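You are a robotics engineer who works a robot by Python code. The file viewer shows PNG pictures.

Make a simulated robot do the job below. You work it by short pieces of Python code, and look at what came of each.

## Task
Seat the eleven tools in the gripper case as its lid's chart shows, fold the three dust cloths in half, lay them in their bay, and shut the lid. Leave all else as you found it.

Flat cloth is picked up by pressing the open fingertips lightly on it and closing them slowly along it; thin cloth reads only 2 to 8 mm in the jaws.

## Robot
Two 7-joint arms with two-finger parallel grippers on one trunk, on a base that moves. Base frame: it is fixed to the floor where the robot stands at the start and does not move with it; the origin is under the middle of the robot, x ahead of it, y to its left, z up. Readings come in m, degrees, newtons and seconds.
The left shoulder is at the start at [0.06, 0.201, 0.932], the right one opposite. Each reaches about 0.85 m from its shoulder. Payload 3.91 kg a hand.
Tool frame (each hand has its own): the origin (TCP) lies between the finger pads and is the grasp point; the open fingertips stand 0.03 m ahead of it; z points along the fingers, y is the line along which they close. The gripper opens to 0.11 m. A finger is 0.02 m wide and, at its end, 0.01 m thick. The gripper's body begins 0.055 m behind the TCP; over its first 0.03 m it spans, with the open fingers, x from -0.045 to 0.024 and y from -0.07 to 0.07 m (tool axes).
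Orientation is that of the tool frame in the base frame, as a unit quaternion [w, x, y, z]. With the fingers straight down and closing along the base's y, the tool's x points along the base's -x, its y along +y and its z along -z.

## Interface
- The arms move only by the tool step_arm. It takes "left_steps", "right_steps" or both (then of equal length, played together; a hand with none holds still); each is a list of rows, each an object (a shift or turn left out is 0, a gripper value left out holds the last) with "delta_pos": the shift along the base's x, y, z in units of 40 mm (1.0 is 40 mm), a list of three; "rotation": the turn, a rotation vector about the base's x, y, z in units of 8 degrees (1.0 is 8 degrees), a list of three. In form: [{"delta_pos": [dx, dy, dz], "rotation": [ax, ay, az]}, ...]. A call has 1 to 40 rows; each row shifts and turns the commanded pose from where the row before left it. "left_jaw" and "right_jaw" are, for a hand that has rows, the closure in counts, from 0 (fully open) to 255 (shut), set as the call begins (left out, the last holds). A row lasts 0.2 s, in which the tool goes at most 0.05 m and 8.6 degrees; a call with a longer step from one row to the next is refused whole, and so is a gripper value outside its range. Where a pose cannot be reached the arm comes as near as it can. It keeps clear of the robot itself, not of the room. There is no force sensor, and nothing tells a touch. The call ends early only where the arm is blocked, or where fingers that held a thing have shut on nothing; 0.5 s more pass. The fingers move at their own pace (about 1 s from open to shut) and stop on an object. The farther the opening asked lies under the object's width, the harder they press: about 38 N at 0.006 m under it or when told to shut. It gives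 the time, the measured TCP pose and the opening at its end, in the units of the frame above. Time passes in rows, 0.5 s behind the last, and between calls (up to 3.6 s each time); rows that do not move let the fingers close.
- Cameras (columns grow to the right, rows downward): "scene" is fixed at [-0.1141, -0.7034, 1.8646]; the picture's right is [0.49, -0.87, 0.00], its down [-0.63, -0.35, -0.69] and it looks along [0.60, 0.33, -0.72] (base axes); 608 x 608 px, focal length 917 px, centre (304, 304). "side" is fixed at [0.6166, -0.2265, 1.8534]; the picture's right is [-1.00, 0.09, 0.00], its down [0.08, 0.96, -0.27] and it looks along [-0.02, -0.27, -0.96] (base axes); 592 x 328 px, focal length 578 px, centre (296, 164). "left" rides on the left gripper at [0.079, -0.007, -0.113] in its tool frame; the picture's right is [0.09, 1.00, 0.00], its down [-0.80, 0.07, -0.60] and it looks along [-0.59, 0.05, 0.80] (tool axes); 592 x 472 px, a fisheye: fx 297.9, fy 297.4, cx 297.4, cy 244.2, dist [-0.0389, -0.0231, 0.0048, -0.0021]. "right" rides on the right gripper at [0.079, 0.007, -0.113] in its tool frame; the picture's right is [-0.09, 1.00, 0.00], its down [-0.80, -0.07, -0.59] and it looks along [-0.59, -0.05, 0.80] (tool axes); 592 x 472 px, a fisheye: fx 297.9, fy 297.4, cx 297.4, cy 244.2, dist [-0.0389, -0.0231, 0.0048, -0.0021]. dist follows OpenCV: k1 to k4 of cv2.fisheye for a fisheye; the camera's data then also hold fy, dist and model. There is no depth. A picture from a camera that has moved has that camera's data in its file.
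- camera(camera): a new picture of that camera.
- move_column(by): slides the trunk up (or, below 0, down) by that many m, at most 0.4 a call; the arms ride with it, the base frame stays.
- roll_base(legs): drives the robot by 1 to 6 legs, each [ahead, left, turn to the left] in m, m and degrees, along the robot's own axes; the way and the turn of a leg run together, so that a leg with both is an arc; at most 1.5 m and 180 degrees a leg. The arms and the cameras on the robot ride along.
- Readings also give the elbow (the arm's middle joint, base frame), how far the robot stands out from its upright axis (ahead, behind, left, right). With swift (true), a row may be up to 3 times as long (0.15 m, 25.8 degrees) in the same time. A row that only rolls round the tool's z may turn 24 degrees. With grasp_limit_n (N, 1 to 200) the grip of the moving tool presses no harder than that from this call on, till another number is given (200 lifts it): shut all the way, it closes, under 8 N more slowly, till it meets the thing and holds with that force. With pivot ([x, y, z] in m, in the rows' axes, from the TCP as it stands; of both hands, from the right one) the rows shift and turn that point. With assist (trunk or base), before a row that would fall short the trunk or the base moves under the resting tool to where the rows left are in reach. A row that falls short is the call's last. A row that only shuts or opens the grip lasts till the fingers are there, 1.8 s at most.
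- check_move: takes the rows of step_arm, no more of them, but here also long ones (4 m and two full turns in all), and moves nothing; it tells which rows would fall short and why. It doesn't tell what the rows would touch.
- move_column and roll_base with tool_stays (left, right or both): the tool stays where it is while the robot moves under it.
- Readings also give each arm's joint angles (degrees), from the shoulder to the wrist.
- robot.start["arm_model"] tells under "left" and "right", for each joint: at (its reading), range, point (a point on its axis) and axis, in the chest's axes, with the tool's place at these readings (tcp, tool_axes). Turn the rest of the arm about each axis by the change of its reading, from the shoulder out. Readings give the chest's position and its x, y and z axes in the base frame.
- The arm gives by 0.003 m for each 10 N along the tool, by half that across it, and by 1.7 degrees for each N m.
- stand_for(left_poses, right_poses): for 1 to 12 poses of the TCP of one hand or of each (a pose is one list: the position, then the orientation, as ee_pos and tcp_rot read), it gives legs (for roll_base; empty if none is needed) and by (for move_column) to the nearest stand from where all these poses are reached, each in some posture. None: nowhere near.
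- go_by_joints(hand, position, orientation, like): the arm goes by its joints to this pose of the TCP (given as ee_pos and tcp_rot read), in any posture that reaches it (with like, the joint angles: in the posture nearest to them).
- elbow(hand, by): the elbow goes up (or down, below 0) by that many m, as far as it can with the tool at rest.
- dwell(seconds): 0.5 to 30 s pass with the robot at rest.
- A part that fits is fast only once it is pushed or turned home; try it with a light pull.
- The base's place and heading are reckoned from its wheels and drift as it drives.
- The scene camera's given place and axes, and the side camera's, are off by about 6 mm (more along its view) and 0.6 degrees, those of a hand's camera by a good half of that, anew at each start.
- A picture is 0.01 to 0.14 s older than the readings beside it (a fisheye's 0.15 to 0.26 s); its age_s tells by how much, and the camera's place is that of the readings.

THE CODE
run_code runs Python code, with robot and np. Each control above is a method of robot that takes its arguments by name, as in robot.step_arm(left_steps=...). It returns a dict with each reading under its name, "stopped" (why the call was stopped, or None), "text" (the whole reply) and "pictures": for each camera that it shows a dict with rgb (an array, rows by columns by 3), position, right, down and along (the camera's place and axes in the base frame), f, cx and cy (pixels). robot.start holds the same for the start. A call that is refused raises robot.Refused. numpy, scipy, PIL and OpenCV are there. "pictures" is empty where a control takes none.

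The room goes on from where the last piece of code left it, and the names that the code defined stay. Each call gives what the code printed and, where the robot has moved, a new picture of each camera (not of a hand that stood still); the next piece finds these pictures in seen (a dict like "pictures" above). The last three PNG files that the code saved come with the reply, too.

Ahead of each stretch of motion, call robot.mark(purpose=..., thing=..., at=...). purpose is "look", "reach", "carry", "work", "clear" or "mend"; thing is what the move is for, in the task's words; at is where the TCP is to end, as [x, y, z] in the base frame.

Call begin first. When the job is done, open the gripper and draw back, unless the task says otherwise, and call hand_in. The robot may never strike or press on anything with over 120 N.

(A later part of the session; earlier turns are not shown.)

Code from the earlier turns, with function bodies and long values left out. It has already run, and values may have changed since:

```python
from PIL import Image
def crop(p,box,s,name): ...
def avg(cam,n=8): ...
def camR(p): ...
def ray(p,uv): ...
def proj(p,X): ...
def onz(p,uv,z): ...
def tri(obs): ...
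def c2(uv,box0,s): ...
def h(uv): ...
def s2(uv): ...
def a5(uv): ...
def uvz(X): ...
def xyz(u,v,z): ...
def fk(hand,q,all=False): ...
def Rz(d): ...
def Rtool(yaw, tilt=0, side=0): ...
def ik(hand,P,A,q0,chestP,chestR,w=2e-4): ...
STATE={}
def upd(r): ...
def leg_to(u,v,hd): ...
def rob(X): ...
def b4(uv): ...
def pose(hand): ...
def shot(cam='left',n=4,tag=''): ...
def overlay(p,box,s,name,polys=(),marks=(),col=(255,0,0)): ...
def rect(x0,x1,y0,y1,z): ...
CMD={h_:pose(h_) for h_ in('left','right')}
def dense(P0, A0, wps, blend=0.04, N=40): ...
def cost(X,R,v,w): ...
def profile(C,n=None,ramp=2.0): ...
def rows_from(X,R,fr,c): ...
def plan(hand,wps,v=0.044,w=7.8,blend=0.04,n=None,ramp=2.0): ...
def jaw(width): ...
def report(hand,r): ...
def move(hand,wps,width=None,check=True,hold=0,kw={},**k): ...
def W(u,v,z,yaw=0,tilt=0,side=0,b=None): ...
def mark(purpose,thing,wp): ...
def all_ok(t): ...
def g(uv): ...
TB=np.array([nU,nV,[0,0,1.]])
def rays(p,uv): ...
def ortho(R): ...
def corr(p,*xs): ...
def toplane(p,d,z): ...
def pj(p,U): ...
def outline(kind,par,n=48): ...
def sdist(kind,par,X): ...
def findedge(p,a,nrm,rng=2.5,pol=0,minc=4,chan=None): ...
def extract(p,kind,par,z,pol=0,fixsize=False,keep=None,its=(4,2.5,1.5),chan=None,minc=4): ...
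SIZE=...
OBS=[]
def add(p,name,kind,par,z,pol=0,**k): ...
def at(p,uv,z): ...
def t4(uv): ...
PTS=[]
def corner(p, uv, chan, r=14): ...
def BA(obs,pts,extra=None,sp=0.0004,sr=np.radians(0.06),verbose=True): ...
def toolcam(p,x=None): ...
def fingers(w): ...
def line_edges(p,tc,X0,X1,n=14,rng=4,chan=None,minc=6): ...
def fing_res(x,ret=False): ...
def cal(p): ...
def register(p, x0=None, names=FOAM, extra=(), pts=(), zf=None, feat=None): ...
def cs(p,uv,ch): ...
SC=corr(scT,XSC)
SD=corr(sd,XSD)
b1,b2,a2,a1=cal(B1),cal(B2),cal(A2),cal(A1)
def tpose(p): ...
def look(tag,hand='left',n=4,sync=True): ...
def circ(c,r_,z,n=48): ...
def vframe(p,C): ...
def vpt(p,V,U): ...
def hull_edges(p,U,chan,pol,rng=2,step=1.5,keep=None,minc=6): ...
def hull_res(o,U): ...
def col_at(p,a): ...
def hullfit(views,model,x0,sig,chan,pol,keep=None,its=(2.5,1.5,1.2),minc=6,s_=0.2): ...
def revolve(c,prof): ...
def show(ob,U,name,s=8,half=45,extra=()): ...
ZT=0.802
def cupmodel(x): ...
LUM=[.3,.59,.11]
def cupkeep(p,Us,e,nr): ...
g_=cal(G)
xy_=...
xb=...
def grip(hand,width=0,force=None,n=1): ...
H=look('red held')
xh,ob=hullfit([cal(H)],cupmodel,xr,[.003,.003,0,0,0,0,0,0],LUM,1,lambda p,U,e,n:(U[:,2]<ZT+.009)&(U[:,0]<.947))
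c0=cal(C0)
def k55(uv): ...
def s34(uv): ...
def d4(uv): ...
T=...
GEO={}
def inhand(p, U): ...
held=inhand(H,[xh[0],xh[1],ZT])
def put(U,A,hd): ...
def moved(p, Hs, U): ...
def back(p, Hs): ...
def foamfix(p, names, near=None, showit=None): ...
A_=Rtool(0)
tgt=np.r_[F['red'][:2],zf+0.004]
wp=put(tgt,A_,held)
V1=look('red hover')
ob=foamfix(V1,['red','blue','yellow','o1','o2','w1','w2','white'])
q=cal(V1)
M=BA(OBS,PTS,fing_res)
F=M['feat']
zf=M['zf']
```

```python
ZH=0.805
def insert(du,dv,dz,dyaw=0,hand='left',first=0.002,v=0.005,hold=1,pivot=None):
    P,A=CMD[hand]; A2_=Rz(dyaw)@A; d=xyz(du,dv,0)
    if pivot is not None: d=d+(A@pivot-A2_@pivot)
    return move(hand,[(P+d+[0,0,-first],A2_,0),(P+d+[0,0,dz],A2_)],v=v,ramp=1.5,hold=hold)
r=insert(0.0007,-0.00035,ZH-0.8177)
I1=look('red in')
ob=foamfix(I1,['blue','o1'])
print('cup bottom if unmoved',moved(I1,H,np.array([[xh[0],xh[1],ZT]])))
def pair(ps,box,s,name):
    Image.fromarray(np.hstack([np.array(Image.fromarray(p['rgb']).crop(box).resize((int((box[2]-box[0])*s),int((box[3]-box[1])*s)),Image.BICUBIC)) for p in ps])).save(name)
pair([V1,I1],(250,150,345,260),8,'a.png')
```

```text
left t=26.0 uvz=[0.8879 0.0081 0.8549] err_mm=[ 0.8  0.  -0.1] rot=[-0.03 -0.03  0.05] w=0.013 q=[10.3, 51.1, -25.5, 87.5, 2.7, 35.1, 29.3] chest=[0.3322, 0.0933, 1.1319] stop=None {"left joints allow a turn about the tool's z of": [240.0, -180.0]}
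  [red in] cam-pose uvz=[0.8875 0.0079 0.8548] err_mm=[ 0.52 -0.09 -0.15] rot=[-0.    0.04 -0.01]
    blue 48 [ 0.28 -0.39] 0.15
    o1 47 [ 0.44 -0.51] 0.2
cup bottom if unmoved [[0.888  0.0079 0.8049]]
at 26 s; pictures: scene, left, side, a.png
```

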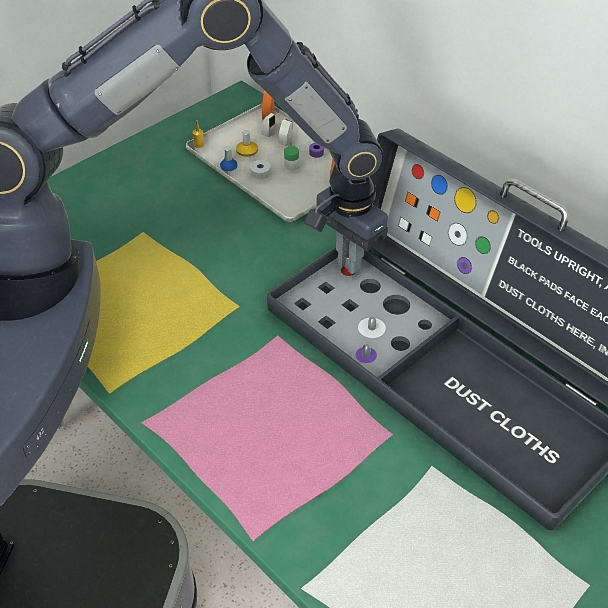

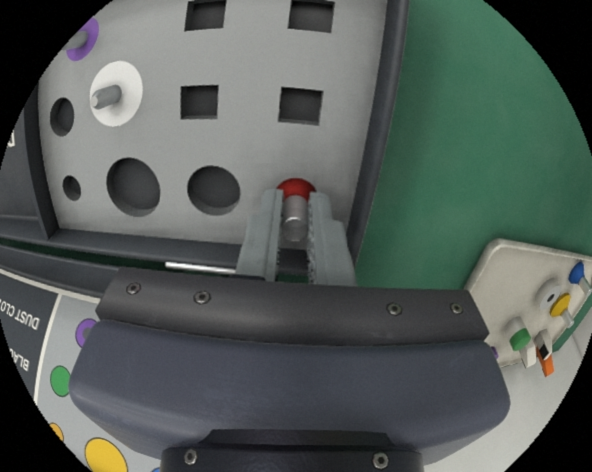

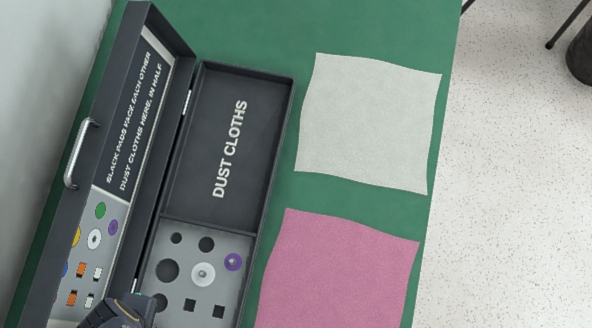

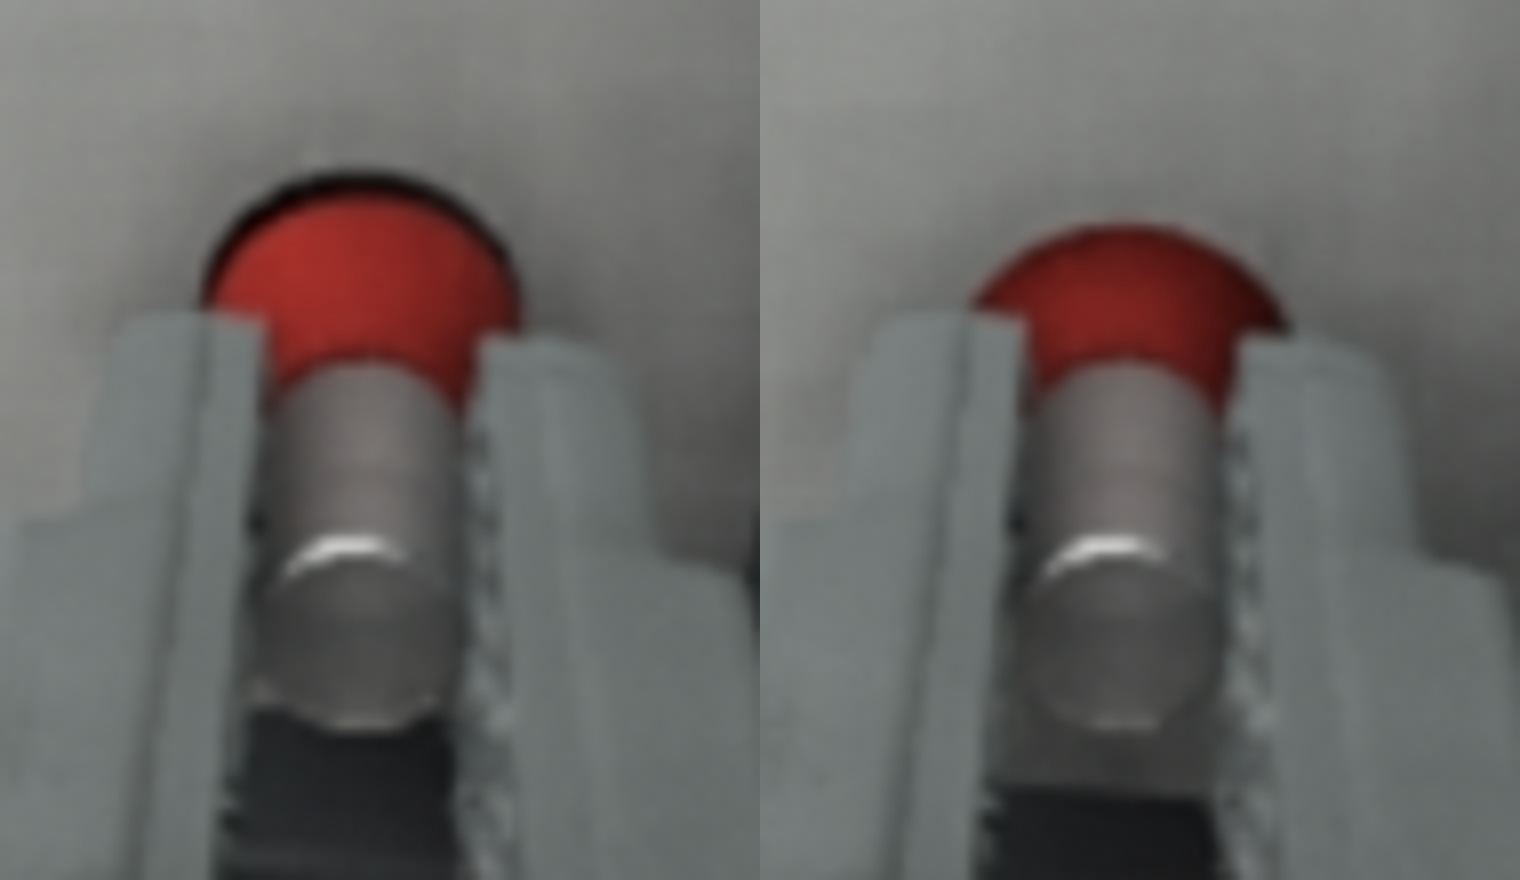

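```python
def release(thing,width,hand='left'):
    P,A=CMD[hand]; robot.mark(purpose='clear',thing=thing,at=[round(float(a),4) for a in P]); return grip(hand,width)
def up(z,b=0.025,hand='left'):
    P,A=CMD[hand]; return (np.array([P[0],P[1],z]),A,b)
release('red suction cup',0.034)
wp=W(0.938,0.3635,0.851,0); mark('reach','blue suction cup',wp)
r=move('left',[up(0.905),W(.89,.10,.905,0,b=.06),W(.938,.3635,.905,0,b=.025),wp],hold=1); G=look('blue pre')
xb,ob=hullfit([cal(G),g_,b2,a2],cupmodel,xb,[.003,.003,.002,.002,.002,.003,.002,.001],LUM,1,cupkeep); show(ob,cupmodel(xb),'a.png',s=7,half=40)
```

```text
left t=26.8 uvz=[0.8876 0.0079 0.8552] err_mm=[ 0.1 -0.1  0.4] rot=[ 0.07 -0.08  0.06] w=0.034 q=[10.2, 51.1, -25.5, 87.5, 2.7, 35.2, 29.4] chest=[0.3322, 0.0933, 1.1319] stop=None {"left joints allow a turn about the tool's z of": [240.0, -180.0]}
left t=29.8 uvz=[0.9383 0.3647 0.85  ] err_mm=[ 0.3  1.2 -1. ] rot=[-0.11  0.02  0.12] w=0.034 q=[59.3, 39.8, -17.6, 87.8, 8.8, 34.7, -20.7] chest=[0.3327, 0.0943, 1.1319] stop=None {"left joints allow a turn about the tool's z of": [200.0, -230.0]}
  [blue pre] cam-pose uvz=[0.938  0.3647 0.8499] err_mm=[-0.    1.23 -1.09] rot=[-0.08 -0.03  0.05]
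  fit [0.9384 0.364  0.0159 0.0022 0.0007 0.0055 0.008  0.0002] sd mm [0.08 0.06 0.08 2.   0.18 0.39 0.73 0.15] [('blue pre', 97, 0.17), ('red pre', 70, 0.3), ('tray2', 75, 0.42), ('case2', 26, 0.49)]
at 30 s; pictures: scene, left, side, a.png
```

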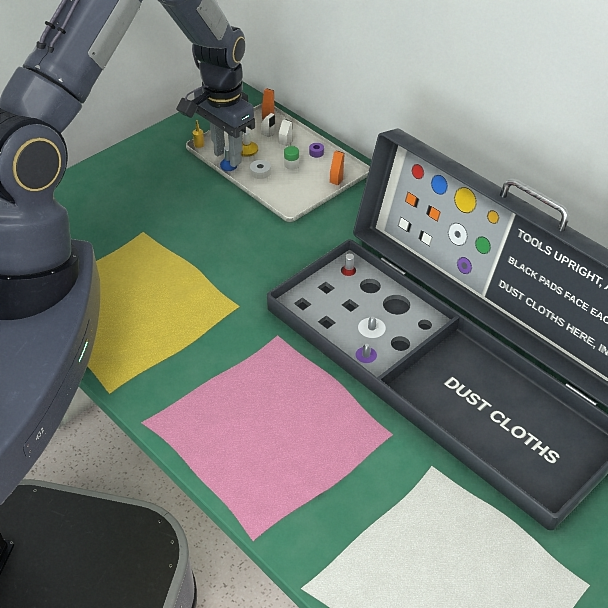

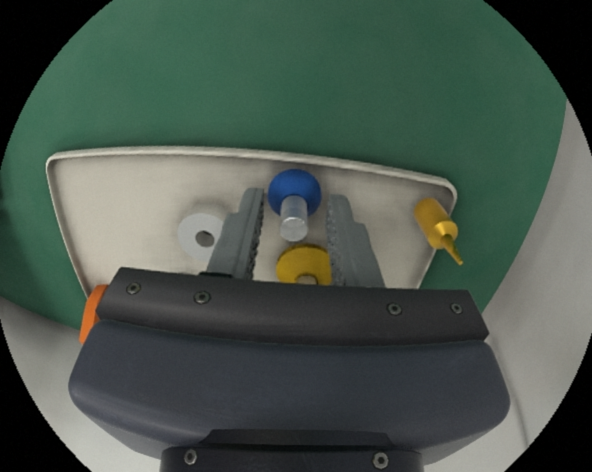

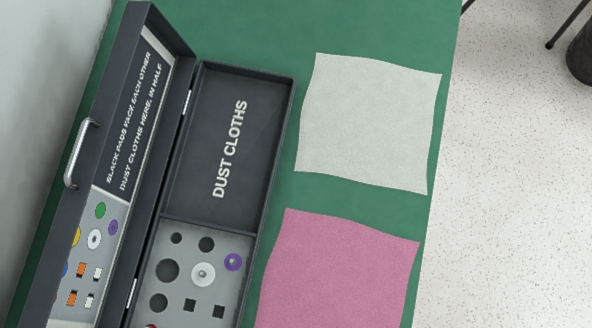

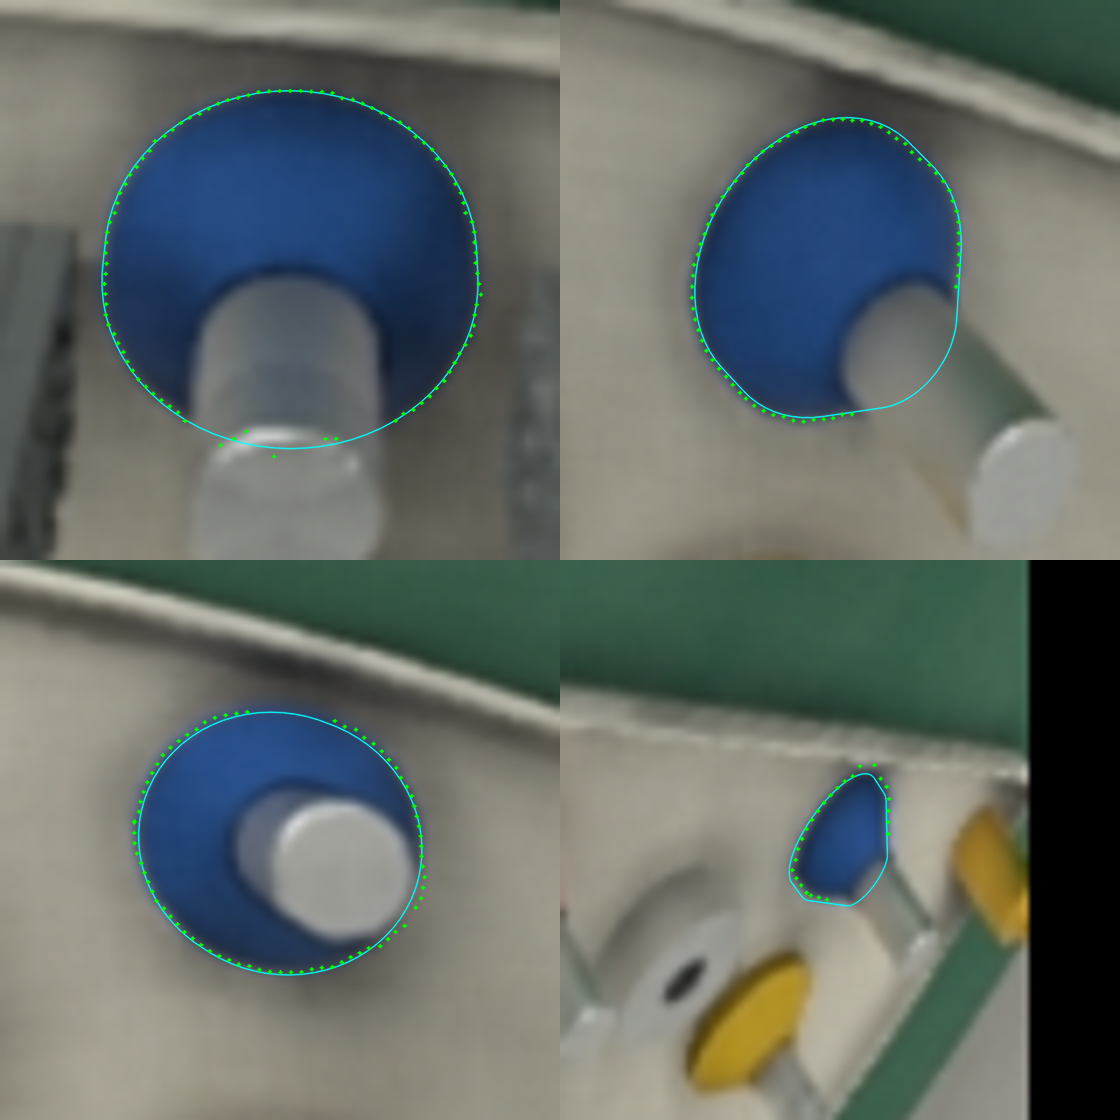

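```python
GB=G
nearkeep=lambda c:(lambda p,U,e,n:(U[:,2]<ZT+.009)&(U[:,0]<c[0]-.005))
r=grip('left',0,12); H=look('blue held')
xh,ob=hullfit([cal(H)],cupmodel,xb,[.003,.003,0,0,0,0,0,0],LUM,1,nearkeep(xb))
held=inhand(H,[xh[0],xh[1],ZT]); print('held',held)
assert 0.011<STATE['left_gripper_width']<0.015
A_=Rtool(0); wp=put(np.r_[F['blue'][:2]+[0,-.0004],zf+0.004],A_,held); mark('carry','blue suction cup',put(np.r_[F['blue'][:2],ZH],A_,held))
r=move('left',[up(.912),W(.886,.09,.912,0,b=.06),(np.r_[wp[0][:2],.912],A_,.02),wp],hold=2)
V1=look('blue hover')
ob=foamfix(V1,['blue','yellow','gold','o1','o2','w1','w2','white'])
xh2,o2_=hullfit([back(V1,H)],cupmodel,xh,[.003,.003,0,0,0,0,0,0],[-1,0,1],-1,nearkeep(xb))
print('cup bottom',moved(V1,H,np.array([[xh[0],xh[1],ZT]])),'hole',F['blue'])
overlay(cal(V1),(230,130,370,270),8,'a.png',[circ(F['blue'],F['blue'][2],zf),moved(V1,H,circ(xh,xh[2],ZT+.001)@TB.T)@TB])
```

```text
left t=31.9 uvz=[0.9386 0.3646 0.851 ] err_mm=[ 0.6 -0.1  1.1] rot=[ 0.33  0.08 -0.04] w=0.0147 q=[58.9, 39.8, -18.0, 87.8, 8.5, 34.9, -20.3] chest=[0.3328, 0.0943, 1.1319] stop=None {"left joints allow a turn about the tool's z of": [200.0, -230.0]}
  [blue held] cam-pose uvz=[0.9383 0.3645 0.8508] err_mm=[ 0.33 -0.21  0.88] rot=[ 0.3   0.12 -0.02]
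  fit [0.9387 0.3636 0.0159 0.0022 0.0007 0.0055 0.008  0.0002] sd mm [0.16 0.21 0.   0.   0.   0.   0.   0.  ] [('blue held', 30, 0.39)]
held [-0.0005 -0.0011  0.0488]
left t=35.7 uvz=[ 0.8861 -0.0402  0.8671] err_mm=[ 0.  -0.6 -0.1] rot=[-0.45  0.07 -0.33] w=0.0133 q=[6.5, 53.5, -24.8, 81.4, 2.0, 40.1, 34.3] chest=[0.3321, 0.0932, 1.1319] stop=None {"left joints allow a turn about the tool's z of": [240.0, -170.0]}
  [blue hover] cam-pose uvz=[ 0.8859 -0.0403  0.867 ] err_mm=[-0.12 -0.74 -0.25] rot=[-0.32 -0.09 -0.36]
    blue 27 [0.4  0.02] 0.21
    yellow 48 [0.33 0.02] 0.13
    gold 46 [0.33 0.09] 0.09
    o1 48 [0.46 0.15] 0.15
    o2 48 [0.32 0.1 ] 0.15
    w1 48 [0.36 0.24] 0.12
    w2 45 [0.38 0.16] 0.16
    white 48 [0.28 0.06] 0.1
  fit [0.9378 0.3621 0.0159 0.0022 0.0007 0.0055 0.008  0.0002] sd mm [0.18 0.2  0.   0.   0.   0.   0.   0.  ] [('blue hover', 22, 0.24)]
cup bottom [[ 0.8865 -0.0417  0.8182]] hole [ 0.8866 -0.0403  0.0164]
at 36 s; pictures: scene, left, side, a.png
```

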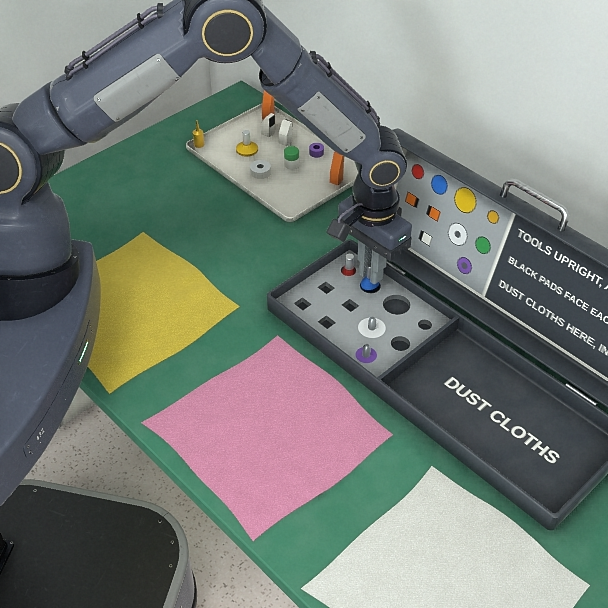

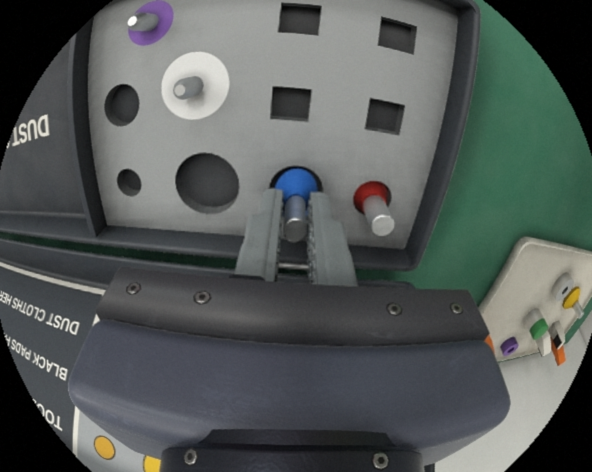

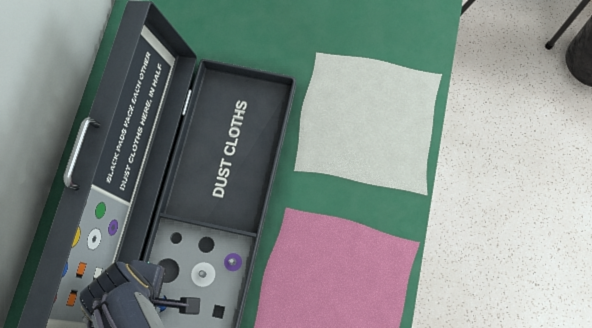

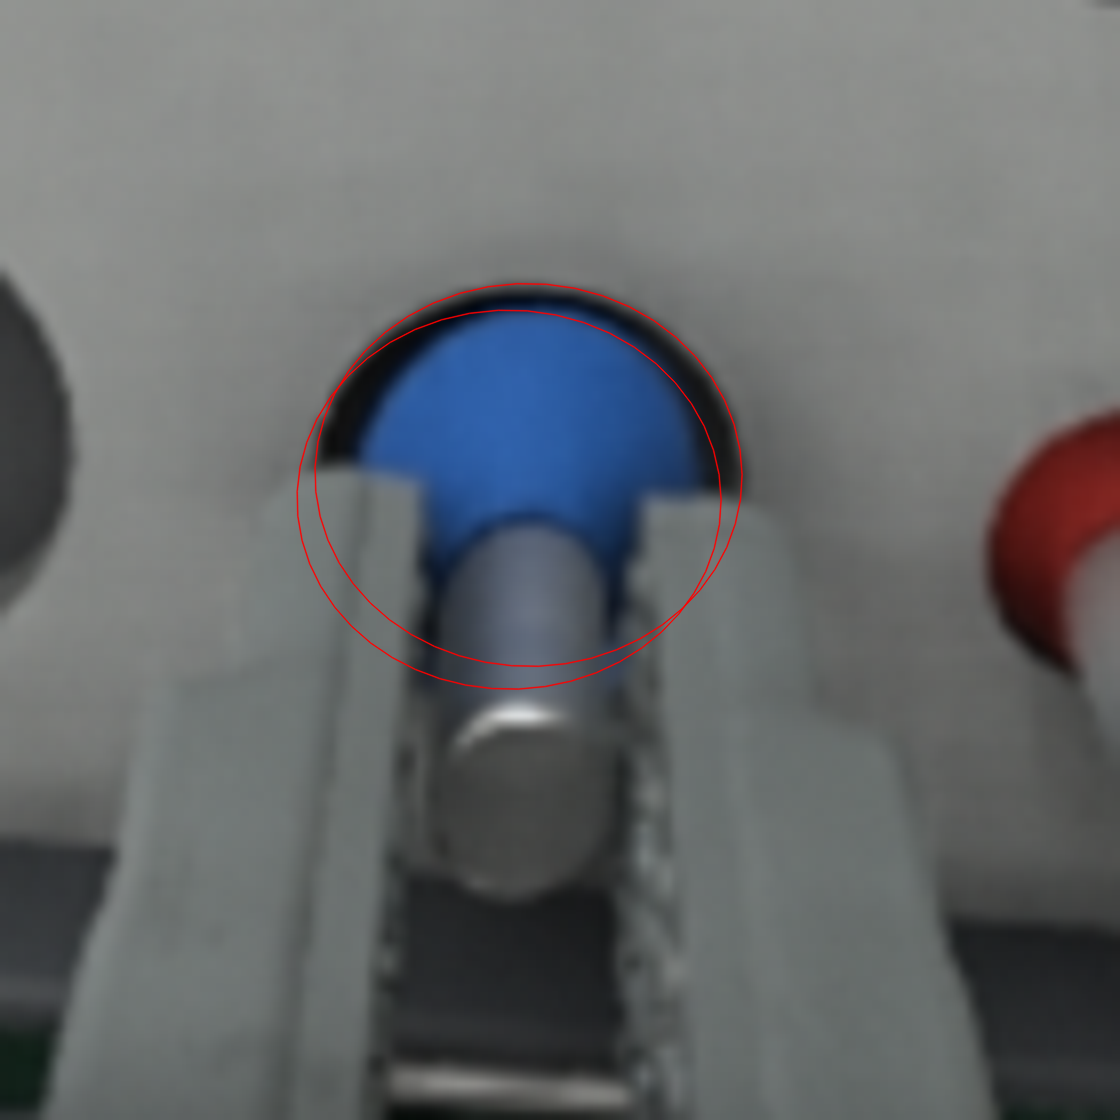

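```python
def gam(p,g_=0.5): q=dict(p); q['rgb']=(255*(p['rgb']/255.)**g_).astype(np.uint8); return q
V1b=look('blue hover2',n=8)
pair([gam(GB),gam(H),gam(V1b)],(260,155,330,250),7.5,'a.png')
print(V1b['rgb'][182,266:326:2]); 
crop(seen['scene'],(335,245,415,315),12,'b.png')
```

```text
[blue hover2] cam-pose uvz=[ 0.8859 -0.0403  0.867 ] err_mm=[0. 0. 0.] rot=[0. 0. 0.]
[[114 116 115]
 [113 115 113]
 [ 72  73  72]
 [ 17  17  17]
 [ 15  18  23]
 [ 25  43  75]
 [ 46  85 143]
 [ 42  88 155]
 [ 43  89 158]
 [ 42  89 158]
 [ 45  92 163]
 [ 46  94 166]
 [ 46  95 166]
 [ 47  96 168]
 [ 47  96 168]
 [ 46  94 165]
 [ 44  92 161]
 [ 42  89 158]
 [ 39  85 152]
 [ 38  82 148]
 [ 37  80 143]
 [ 34  75 136]
 [ 33  71 129]
 [ 34  69 123]
 [ 36  64 108]
 [ 27  38  57]
 [ 21  23  25]
 [ 31  32  32]
 [ 90  92  92]
 [ 95  97  96]]
at 36 s; pictures: a.png, b.png
```

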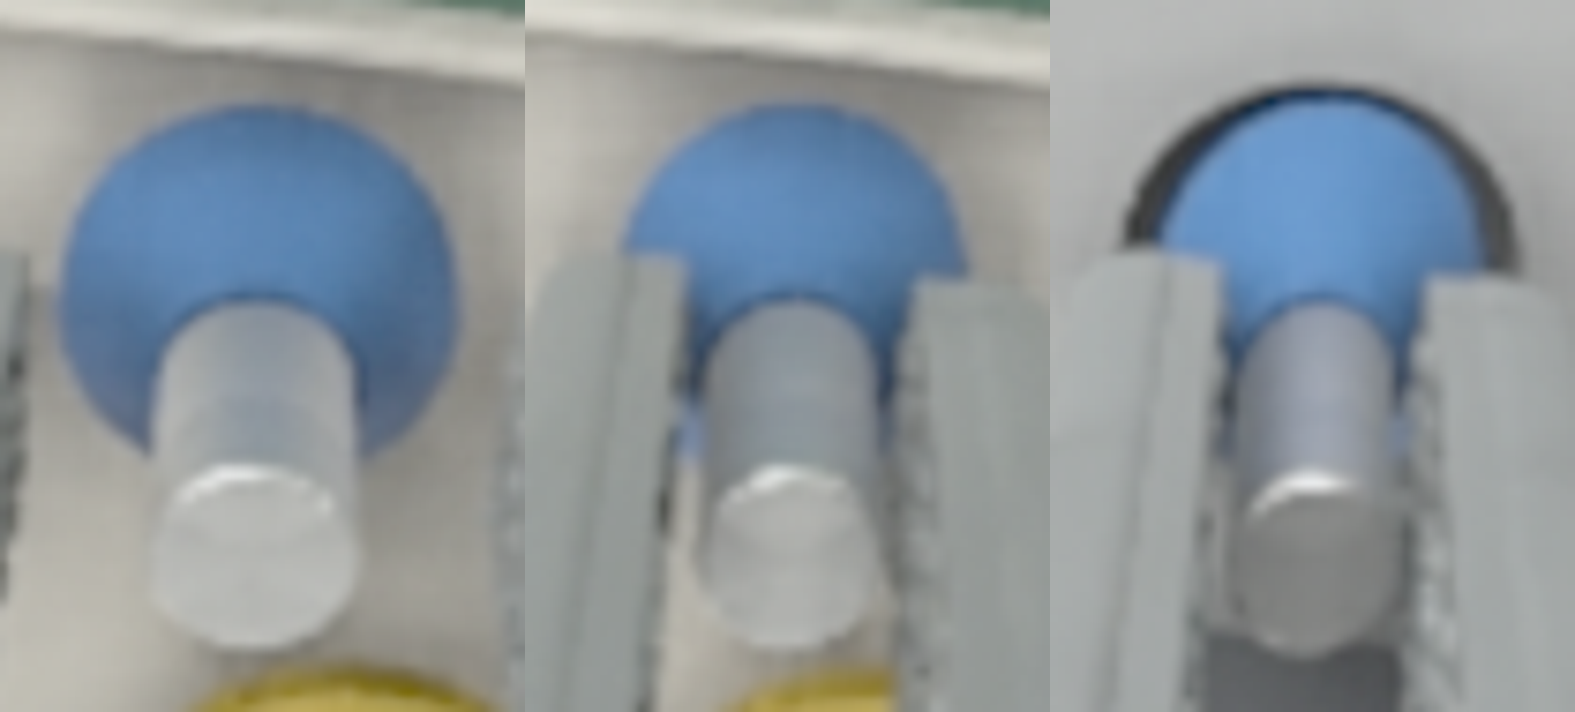

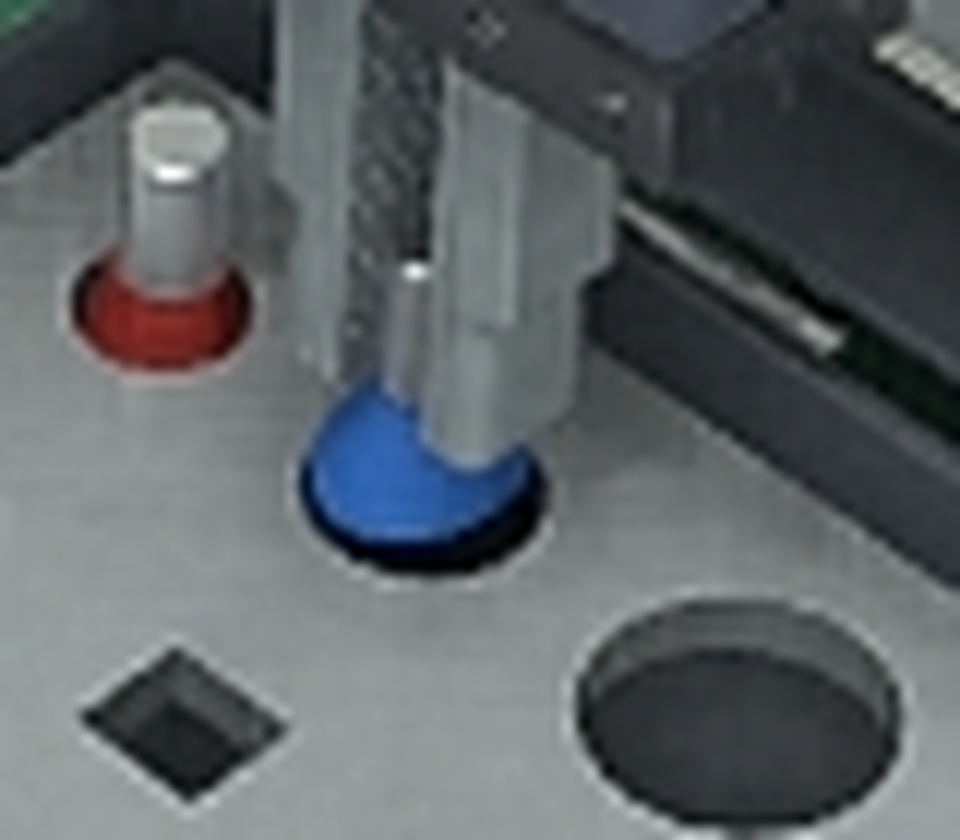

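```python
def squash(model,axis=1):
    def m(x):
        U=model(x[:-1]).copy(); U[:,axis]=x[axis]+(U[:,axis]-x[axis])*x[-1]; return U
    return m
xs,ob=hullfit([cal(H)],squash(cupmodel),np.r_[xb,.88],[.003,.003,0,0,0,0,0,0,.2],LUM,1,nearkeep(xb))
xs2,ob2=hullfit([back(V1,H)],squash(cupmodel),np.r_[xs[:-1],.82],[.003,.003,0,0,0,0,0,0,.2],[0,.5,.5],-1,nearkeep(xb))
show(ob+ob2,squash(cupmodel)(xs2),'a.png',s=8,half=40)
print(inhand(H,[xs[0],xs[1],ZT]),inhand(H,[xs2[0],xs2[1],ZT]),moved(V1,H,np.array([[xs[0],xs[1],ZT],[xs2[0],xs2[1],ZT]])),'hole',F['blue'][:2]+[.0004,0])
```

```text
fit [0.9387 0.3648 0.0159 0.0022 0.0007 0.0055 0.008  0.0002 0.8824] sd mm [0.08 0.07 0.   0.   0.   0.   0.   0.   7.34] [('blue held', 39, 0.12)]
  fit [0.9385 0.365  0.0159 0.0022 0.0007 0.0055 0.008  0.0002 0.8071] sd mm [0.08 0.06 0.   0.   0.   0.   0.   0.   6.98] [('blue hover', 38, 0.09)]
[-0.0004  0.0001  0.0488] [-0.0003  0.0003  0.0488] [[ 0.8864 -0.0404  0.8182]
 [ 0.8863 -0.0402  0.8182]] hole [ 0.887  -0.0403]
at 36 s; pictures: a.png
```

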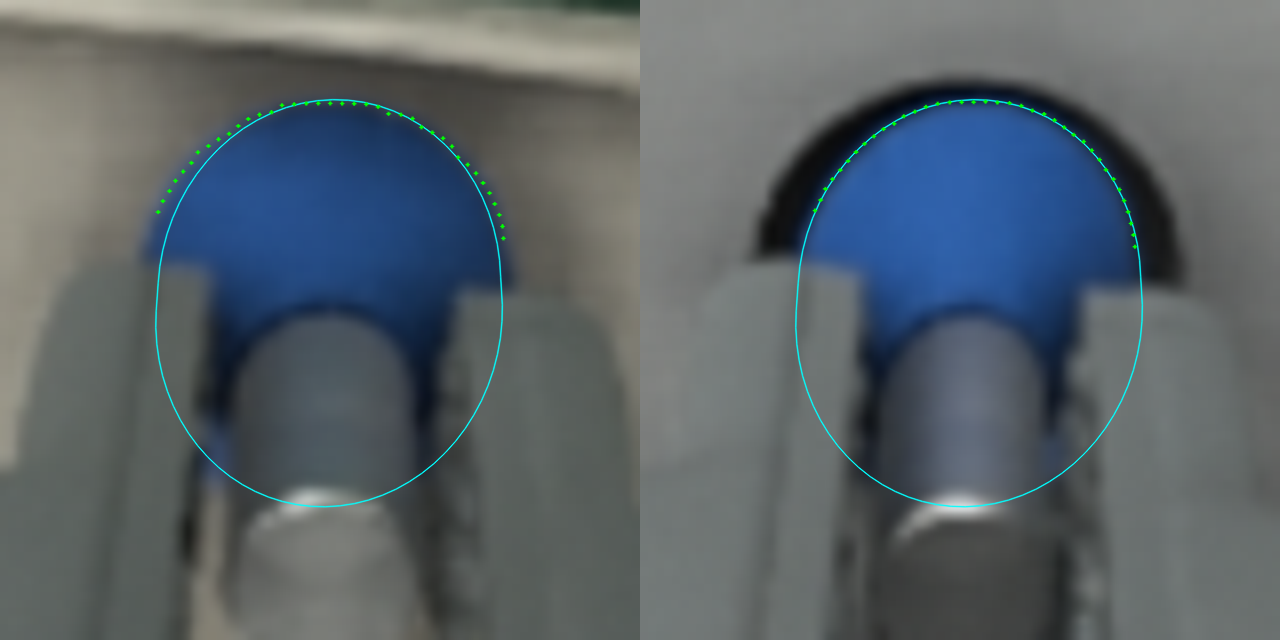

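```python
r=insert(0.0004,0,ZH-0.8182)
I1=look('blue in')
ob=foamfix(I1,['yellow','o1','o2'])
print('cup bottom if unmoved',moved(I1,H,np.array([[xs[0],xs[1],ZT]])))
pair([V1,I1],(250,150,345,260),8,'a.png')
```

```text
left t=37.1 uvz=[ 0.8863 -0.0399  0.8545] err_mm=[-0.   0.4  0.7] rot=[-0.14 -0.05  0.03] w=0.0133 q=[7.2, 55.0, -24.5, 81.0, 2.2, 38.8, 34.1] chest=[0.3322, 0.0932, 1.1319] stop=None {"left joints allow a turn about the tool's z of": [240.0, -170.0]}
  [blue in] cam-pose uvz=[ 0.8862 -0.04    0.8544] err_mm=[-0.18  0.28  0.67] rot=[-0.   -0.05  0.03]
    yellow 48 [ 0.15 -0.02] 0.17
    o1 48 [ 0.42 -0.16] 0.15
    o2 48 [ 0.34 -0.1 ] 0.18
cup bottom if unmoved [[ 0.8867 -0.0402  0.8056]]
at 37 s; pictures: scene, left, side, a.png
```

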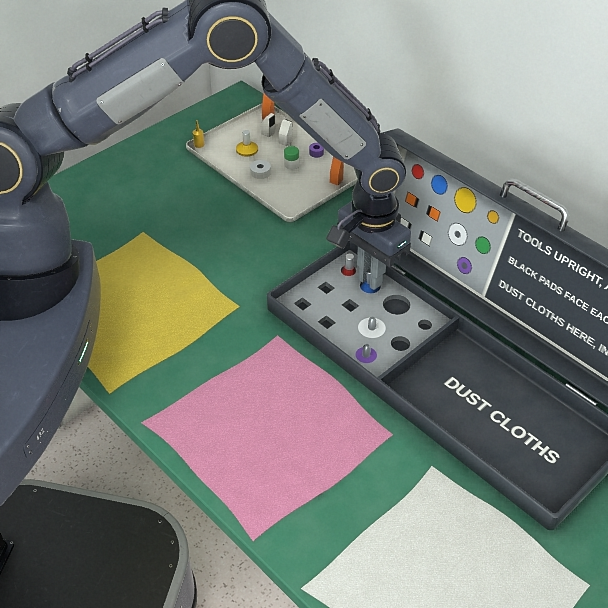

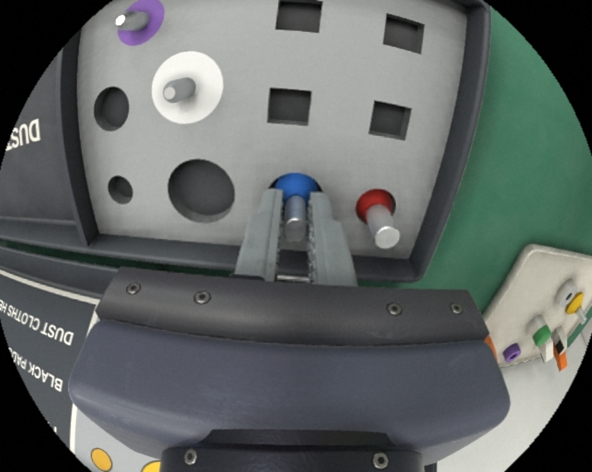

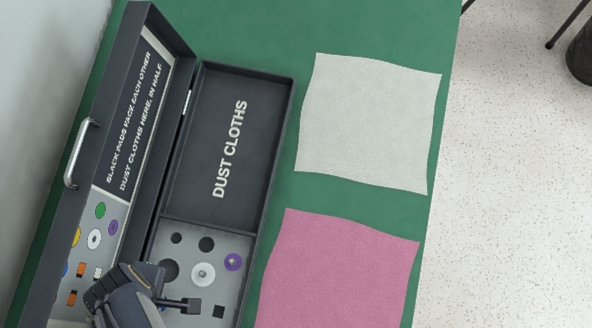

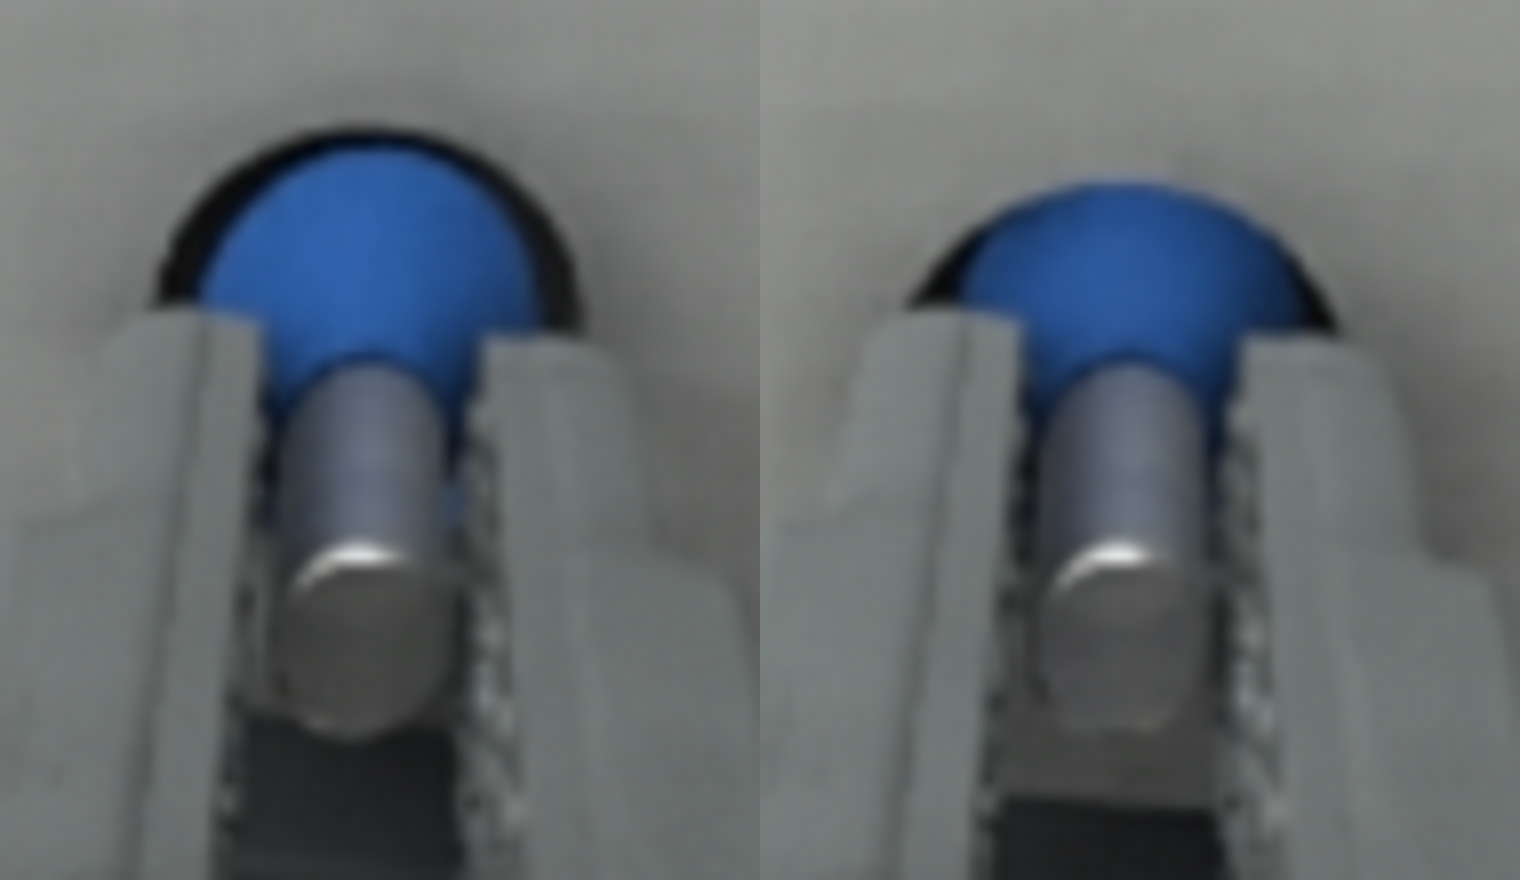

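```python
release('blue suction cup',0.034); RB=look('blue released')
wp=W(0.995,0.3765,0.854,0); mark('reach','yellow suction cup',wp)
r=move('left',[up(0.905),W(.89,.10,.908,0,b=.06),W(.995,.3765,.908,0,b=.025),wp],hold=1); G=look('yellow pre'); GY=G
xy_,ob=hullfit([cal(G),g_,b2],cupmodel,xy_,[.003,.003,.002,.002,.002,.003,.002,.001],[-.2,0,1],1,cupkeep); show(ob,cupmodel(xy_),'a.png',s=6,half=45)
pair([I1,RB],(250,150,345,260),7,'b.png')
```

```text
left t=38.5 uvz=[ 0.8872 -0.04    0.8541] err_mm=[ 1.   0.  -0.3] rot=[0.01 0.09 0.  ] w=0.0343 q=[7.3, 55.1, -24.5, 80.7, 2.2, 39.0, 34.1] chest=[0.3321, 0.0932, 1.1319] stop=None {"left joints allow a turn about the tool's z of": [240.0, -170.0]}
  [blue released] cam-pose uvz=[ 0.8871 -0.04    0.854 ] err_mm=[ 0.96 -0.   -0.41] rot=[0.05 0.01 0.01]
left t=42.3 uvz=[0.9952 0.3762 0.8542] err_mm=[ 0.2 -0.3  0.2] rot=[ 0.21 -0.15  0.12] w=0.0343 q=[60.4, 45.5, -17.6, 72.4, 8.4, 44.3, -19.0] chest=[0.3328, 0.0943, 1.1319] stop=None {"left joints allow a turn about the tool's z of": [190.0, -220.0]}
  [yellow pre] cam-pose uvz=[0.995  0.3761 0.8541] err_mm=[ 0.04 -0.41  0.14] rot=[ 0.2  -0.1   0.11]
  fit [0.9949 0.3759 0.0208 0.0014 0.004  0.0065 0.0074 0.    ] sd mm [0.14 0.08 0.14 0.2  0.76 0.27 2.   0.19] [('yellow pre', 116, 0.41), ('red pre', 82, 0.22), ('tray2', 90, 0.63)]
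at 42 s; pictures: scene, left, side, a.png, b.png
```

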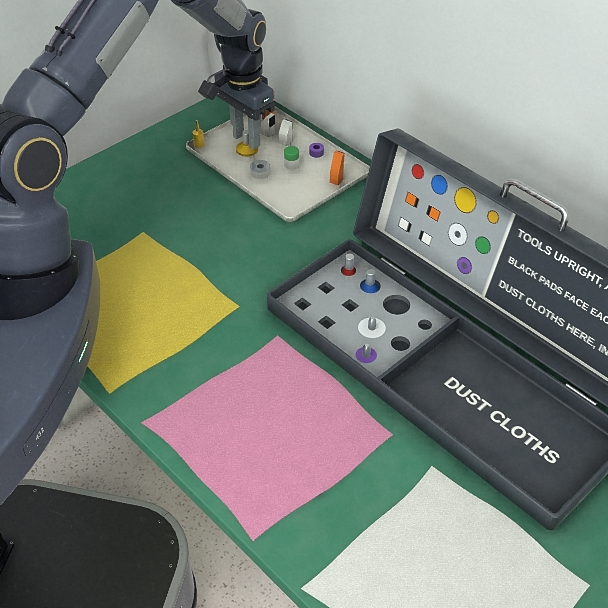

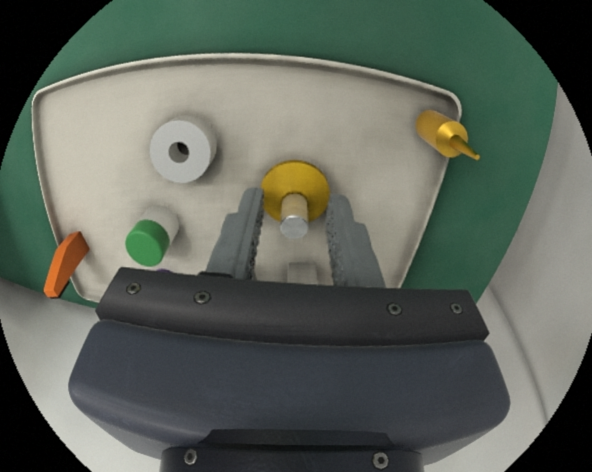

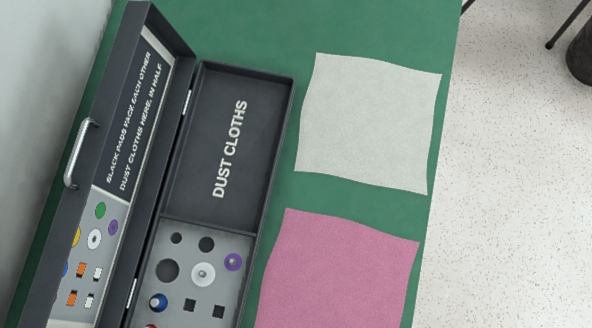

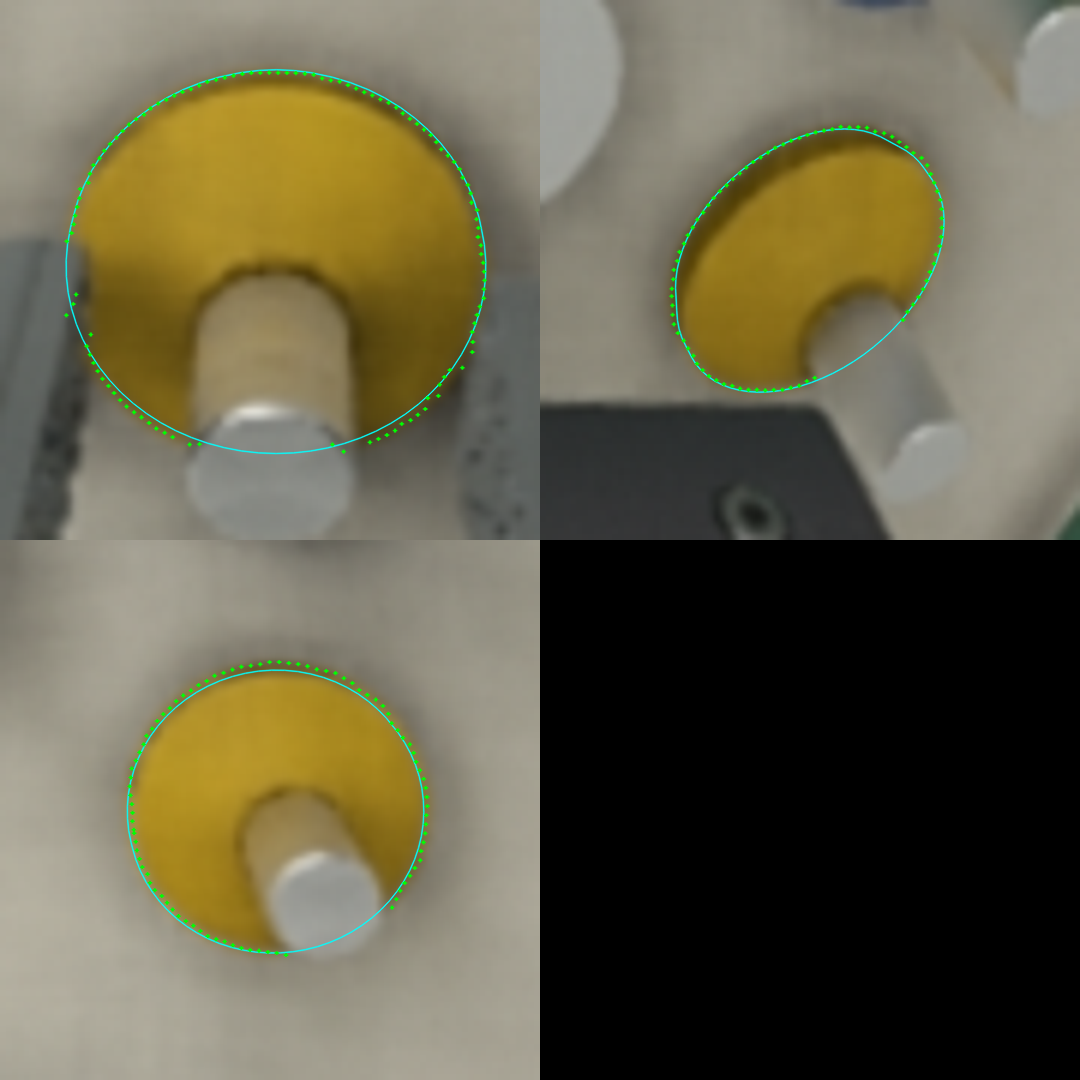

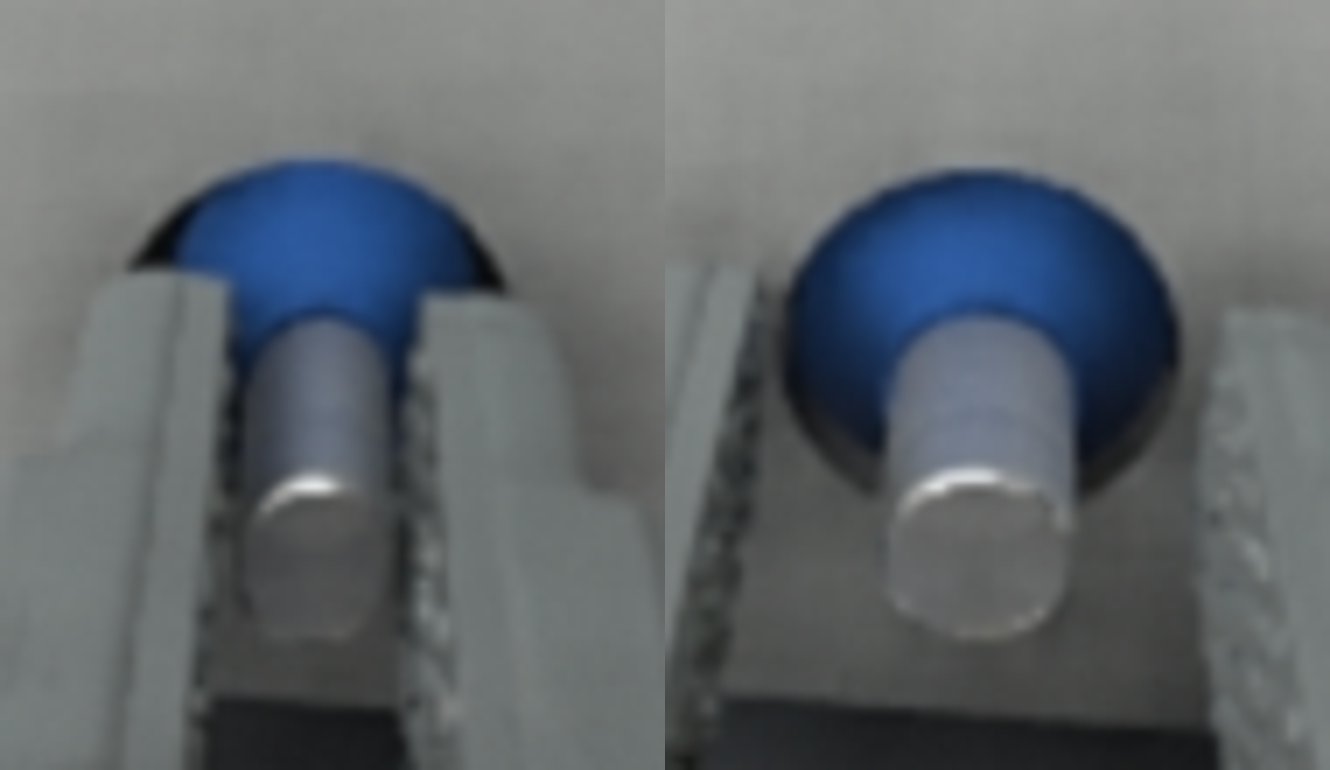

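```python
YK=lambda p,U,e,n:(U[:,2]<ZT+.012)&((np.abs(U[:,1]-.376)<.017)|(U[:,0]<.992))
xy_,ob=hullfit([cal(G)],cupmodel,[.9948,.3763,.0209,.001,.0012,.0058,.0074,.0002],[.003,.003,.0005,0,0,0,0,0],[-.2,0,1],1,YK)
r=grip('left',0,12); H=look('yellow held')
xh,ob=hullfit([cal(H)],squash(cupmodel),np.r_[xy_,1],[.003,.003,0,0,0,0,0,0,.1],[-.2,0,1],1,nearkeep(xy_))
held=inhand(H,[xh[0],xh[1],ZT]); print('held',held)
assert 0.011<STATE['left_gripper_width']<0.015
A_=Rtool(0); wp=put(np.r_[F['yellow'][:2]+[.0003,0],zf+0.004],A_,held); mark('carry','yellow suction cup',put(np.r_[F['yellow'][:2],ZH],A_,held))
r=move('left',[up(.918),W(.886,.10,.918,0,b=.06),(np.r_[wp[0][:2],.918],A_,.018),wp],hold=2)
V1=look('yellow hover')
ob=foamfix(V1,['yellow','gold','green','o1','o2','w2','white'])
xh2,o2_=hullfit([back(V1,H)],squash(cupmodel),xh,[.003,.003,0,0,0,0,0,0,.1],[1,.5,-1],-1,nearkeep(xy_))
print('cup bottom',moved(V1,H,np.array([[xh[0],xh[1],ZT],[xh2[0],xh2[1],ZT]])),'hole',F['yellow'])
overlay(cal(V1),(230,130,370,270),8,'a.png',[circ(F['yellow'],F['yellow'][2],zf),moved(V1,H,circ(xh,xh[2],ZT+.001)@TB.T)@TB])
```

```text
fit [0.9963 0.3759 0.021  0.001  0.0012 0.0058 0.0074 0.0002] sd mm [0.07 0.08 0.06 0.   0.   0.   0.   0.  ] [('yellow pre', 90, 0.14)]
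left t=44.6 uvz=[0.9951 0.3767 0.8544] err_mm=[0.1 0.6 0.3] rot=[-0.03  0.25  0.01] w=0.0115 q=[60.5, 45.6, -17.6, 72.2, 8.4, 44.6, -19.1] chest=[0.3328, 0.0942, 1.1319] stop=None {"left joints allow a turn about the tool's z of": [190.0, -220.0]}
  [yellow held] cam-pose uvz=[0.9948 0.3767 0.8543] err_mm=[-0.24  0.57  0.15] rot=[-0.05  0.18 -0.  ]
  fit [0.9966 0.3768 0.021  0.001  0.0012 0.0058 0.0074 0.0002 0.8748] sd mm [0.07 0.07 0.   0.   0.   0.   0.   0.   4.99] [('yellow held', 57, 0.08)]
held [-0.0018  0.      0.0523]
left t=48.8 uvz=[ 0.8838 -0.0972  0.8707] err_mm=[-0.5 -0.2 -0. ] rot=[-0.02 -0.11  0.12] w=0.0095 q=[3.3, 58.6, -24.0, 71.7, 1.3, 46.3, 40.7] chest=[0.332, 0.093, 1.1319] stop=None {"left joints allow a turn about the tool's z of": [240.0, -160.0]}
  [yellow hover] cam-pose uvz=[ 0.8836 -0.0973  0.8706] err_mm=[-0.76 -0.26 -0.11] rot=[ 0.06 -0.09  0.07]
    yellow 30 [ 0.36 -0.13] 0.18
    gold 42 [ 0.31 -0.29] 0.18
    green 48 [ 0.33 -0.08] 0.17
    o1 48 [0.51 0.23] 0.12
    o2 48 [0.42 0.11] 0.13
    w2 48 [0.3  0.23] 0.12
    white 48 [0.31 0.03] 0.1
  fit [0.9963 0.3771 0.021  0.001  0.0012 0.0058 0.0074 0.0002 0.7424] sd mm [0.08 0.07 0.   0.   0.   0.   0.   0.   5.15] [('yellow hover', 53, 0.15)]
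cup bottom [[ 0.8855 -0.0973  0.8183]
 [ 0.8853 -0.0969  0.8183]] hole [ 0.8859 -0.0971  0.0214]
at 49 s; pictures: scene, left, side, a.png
```

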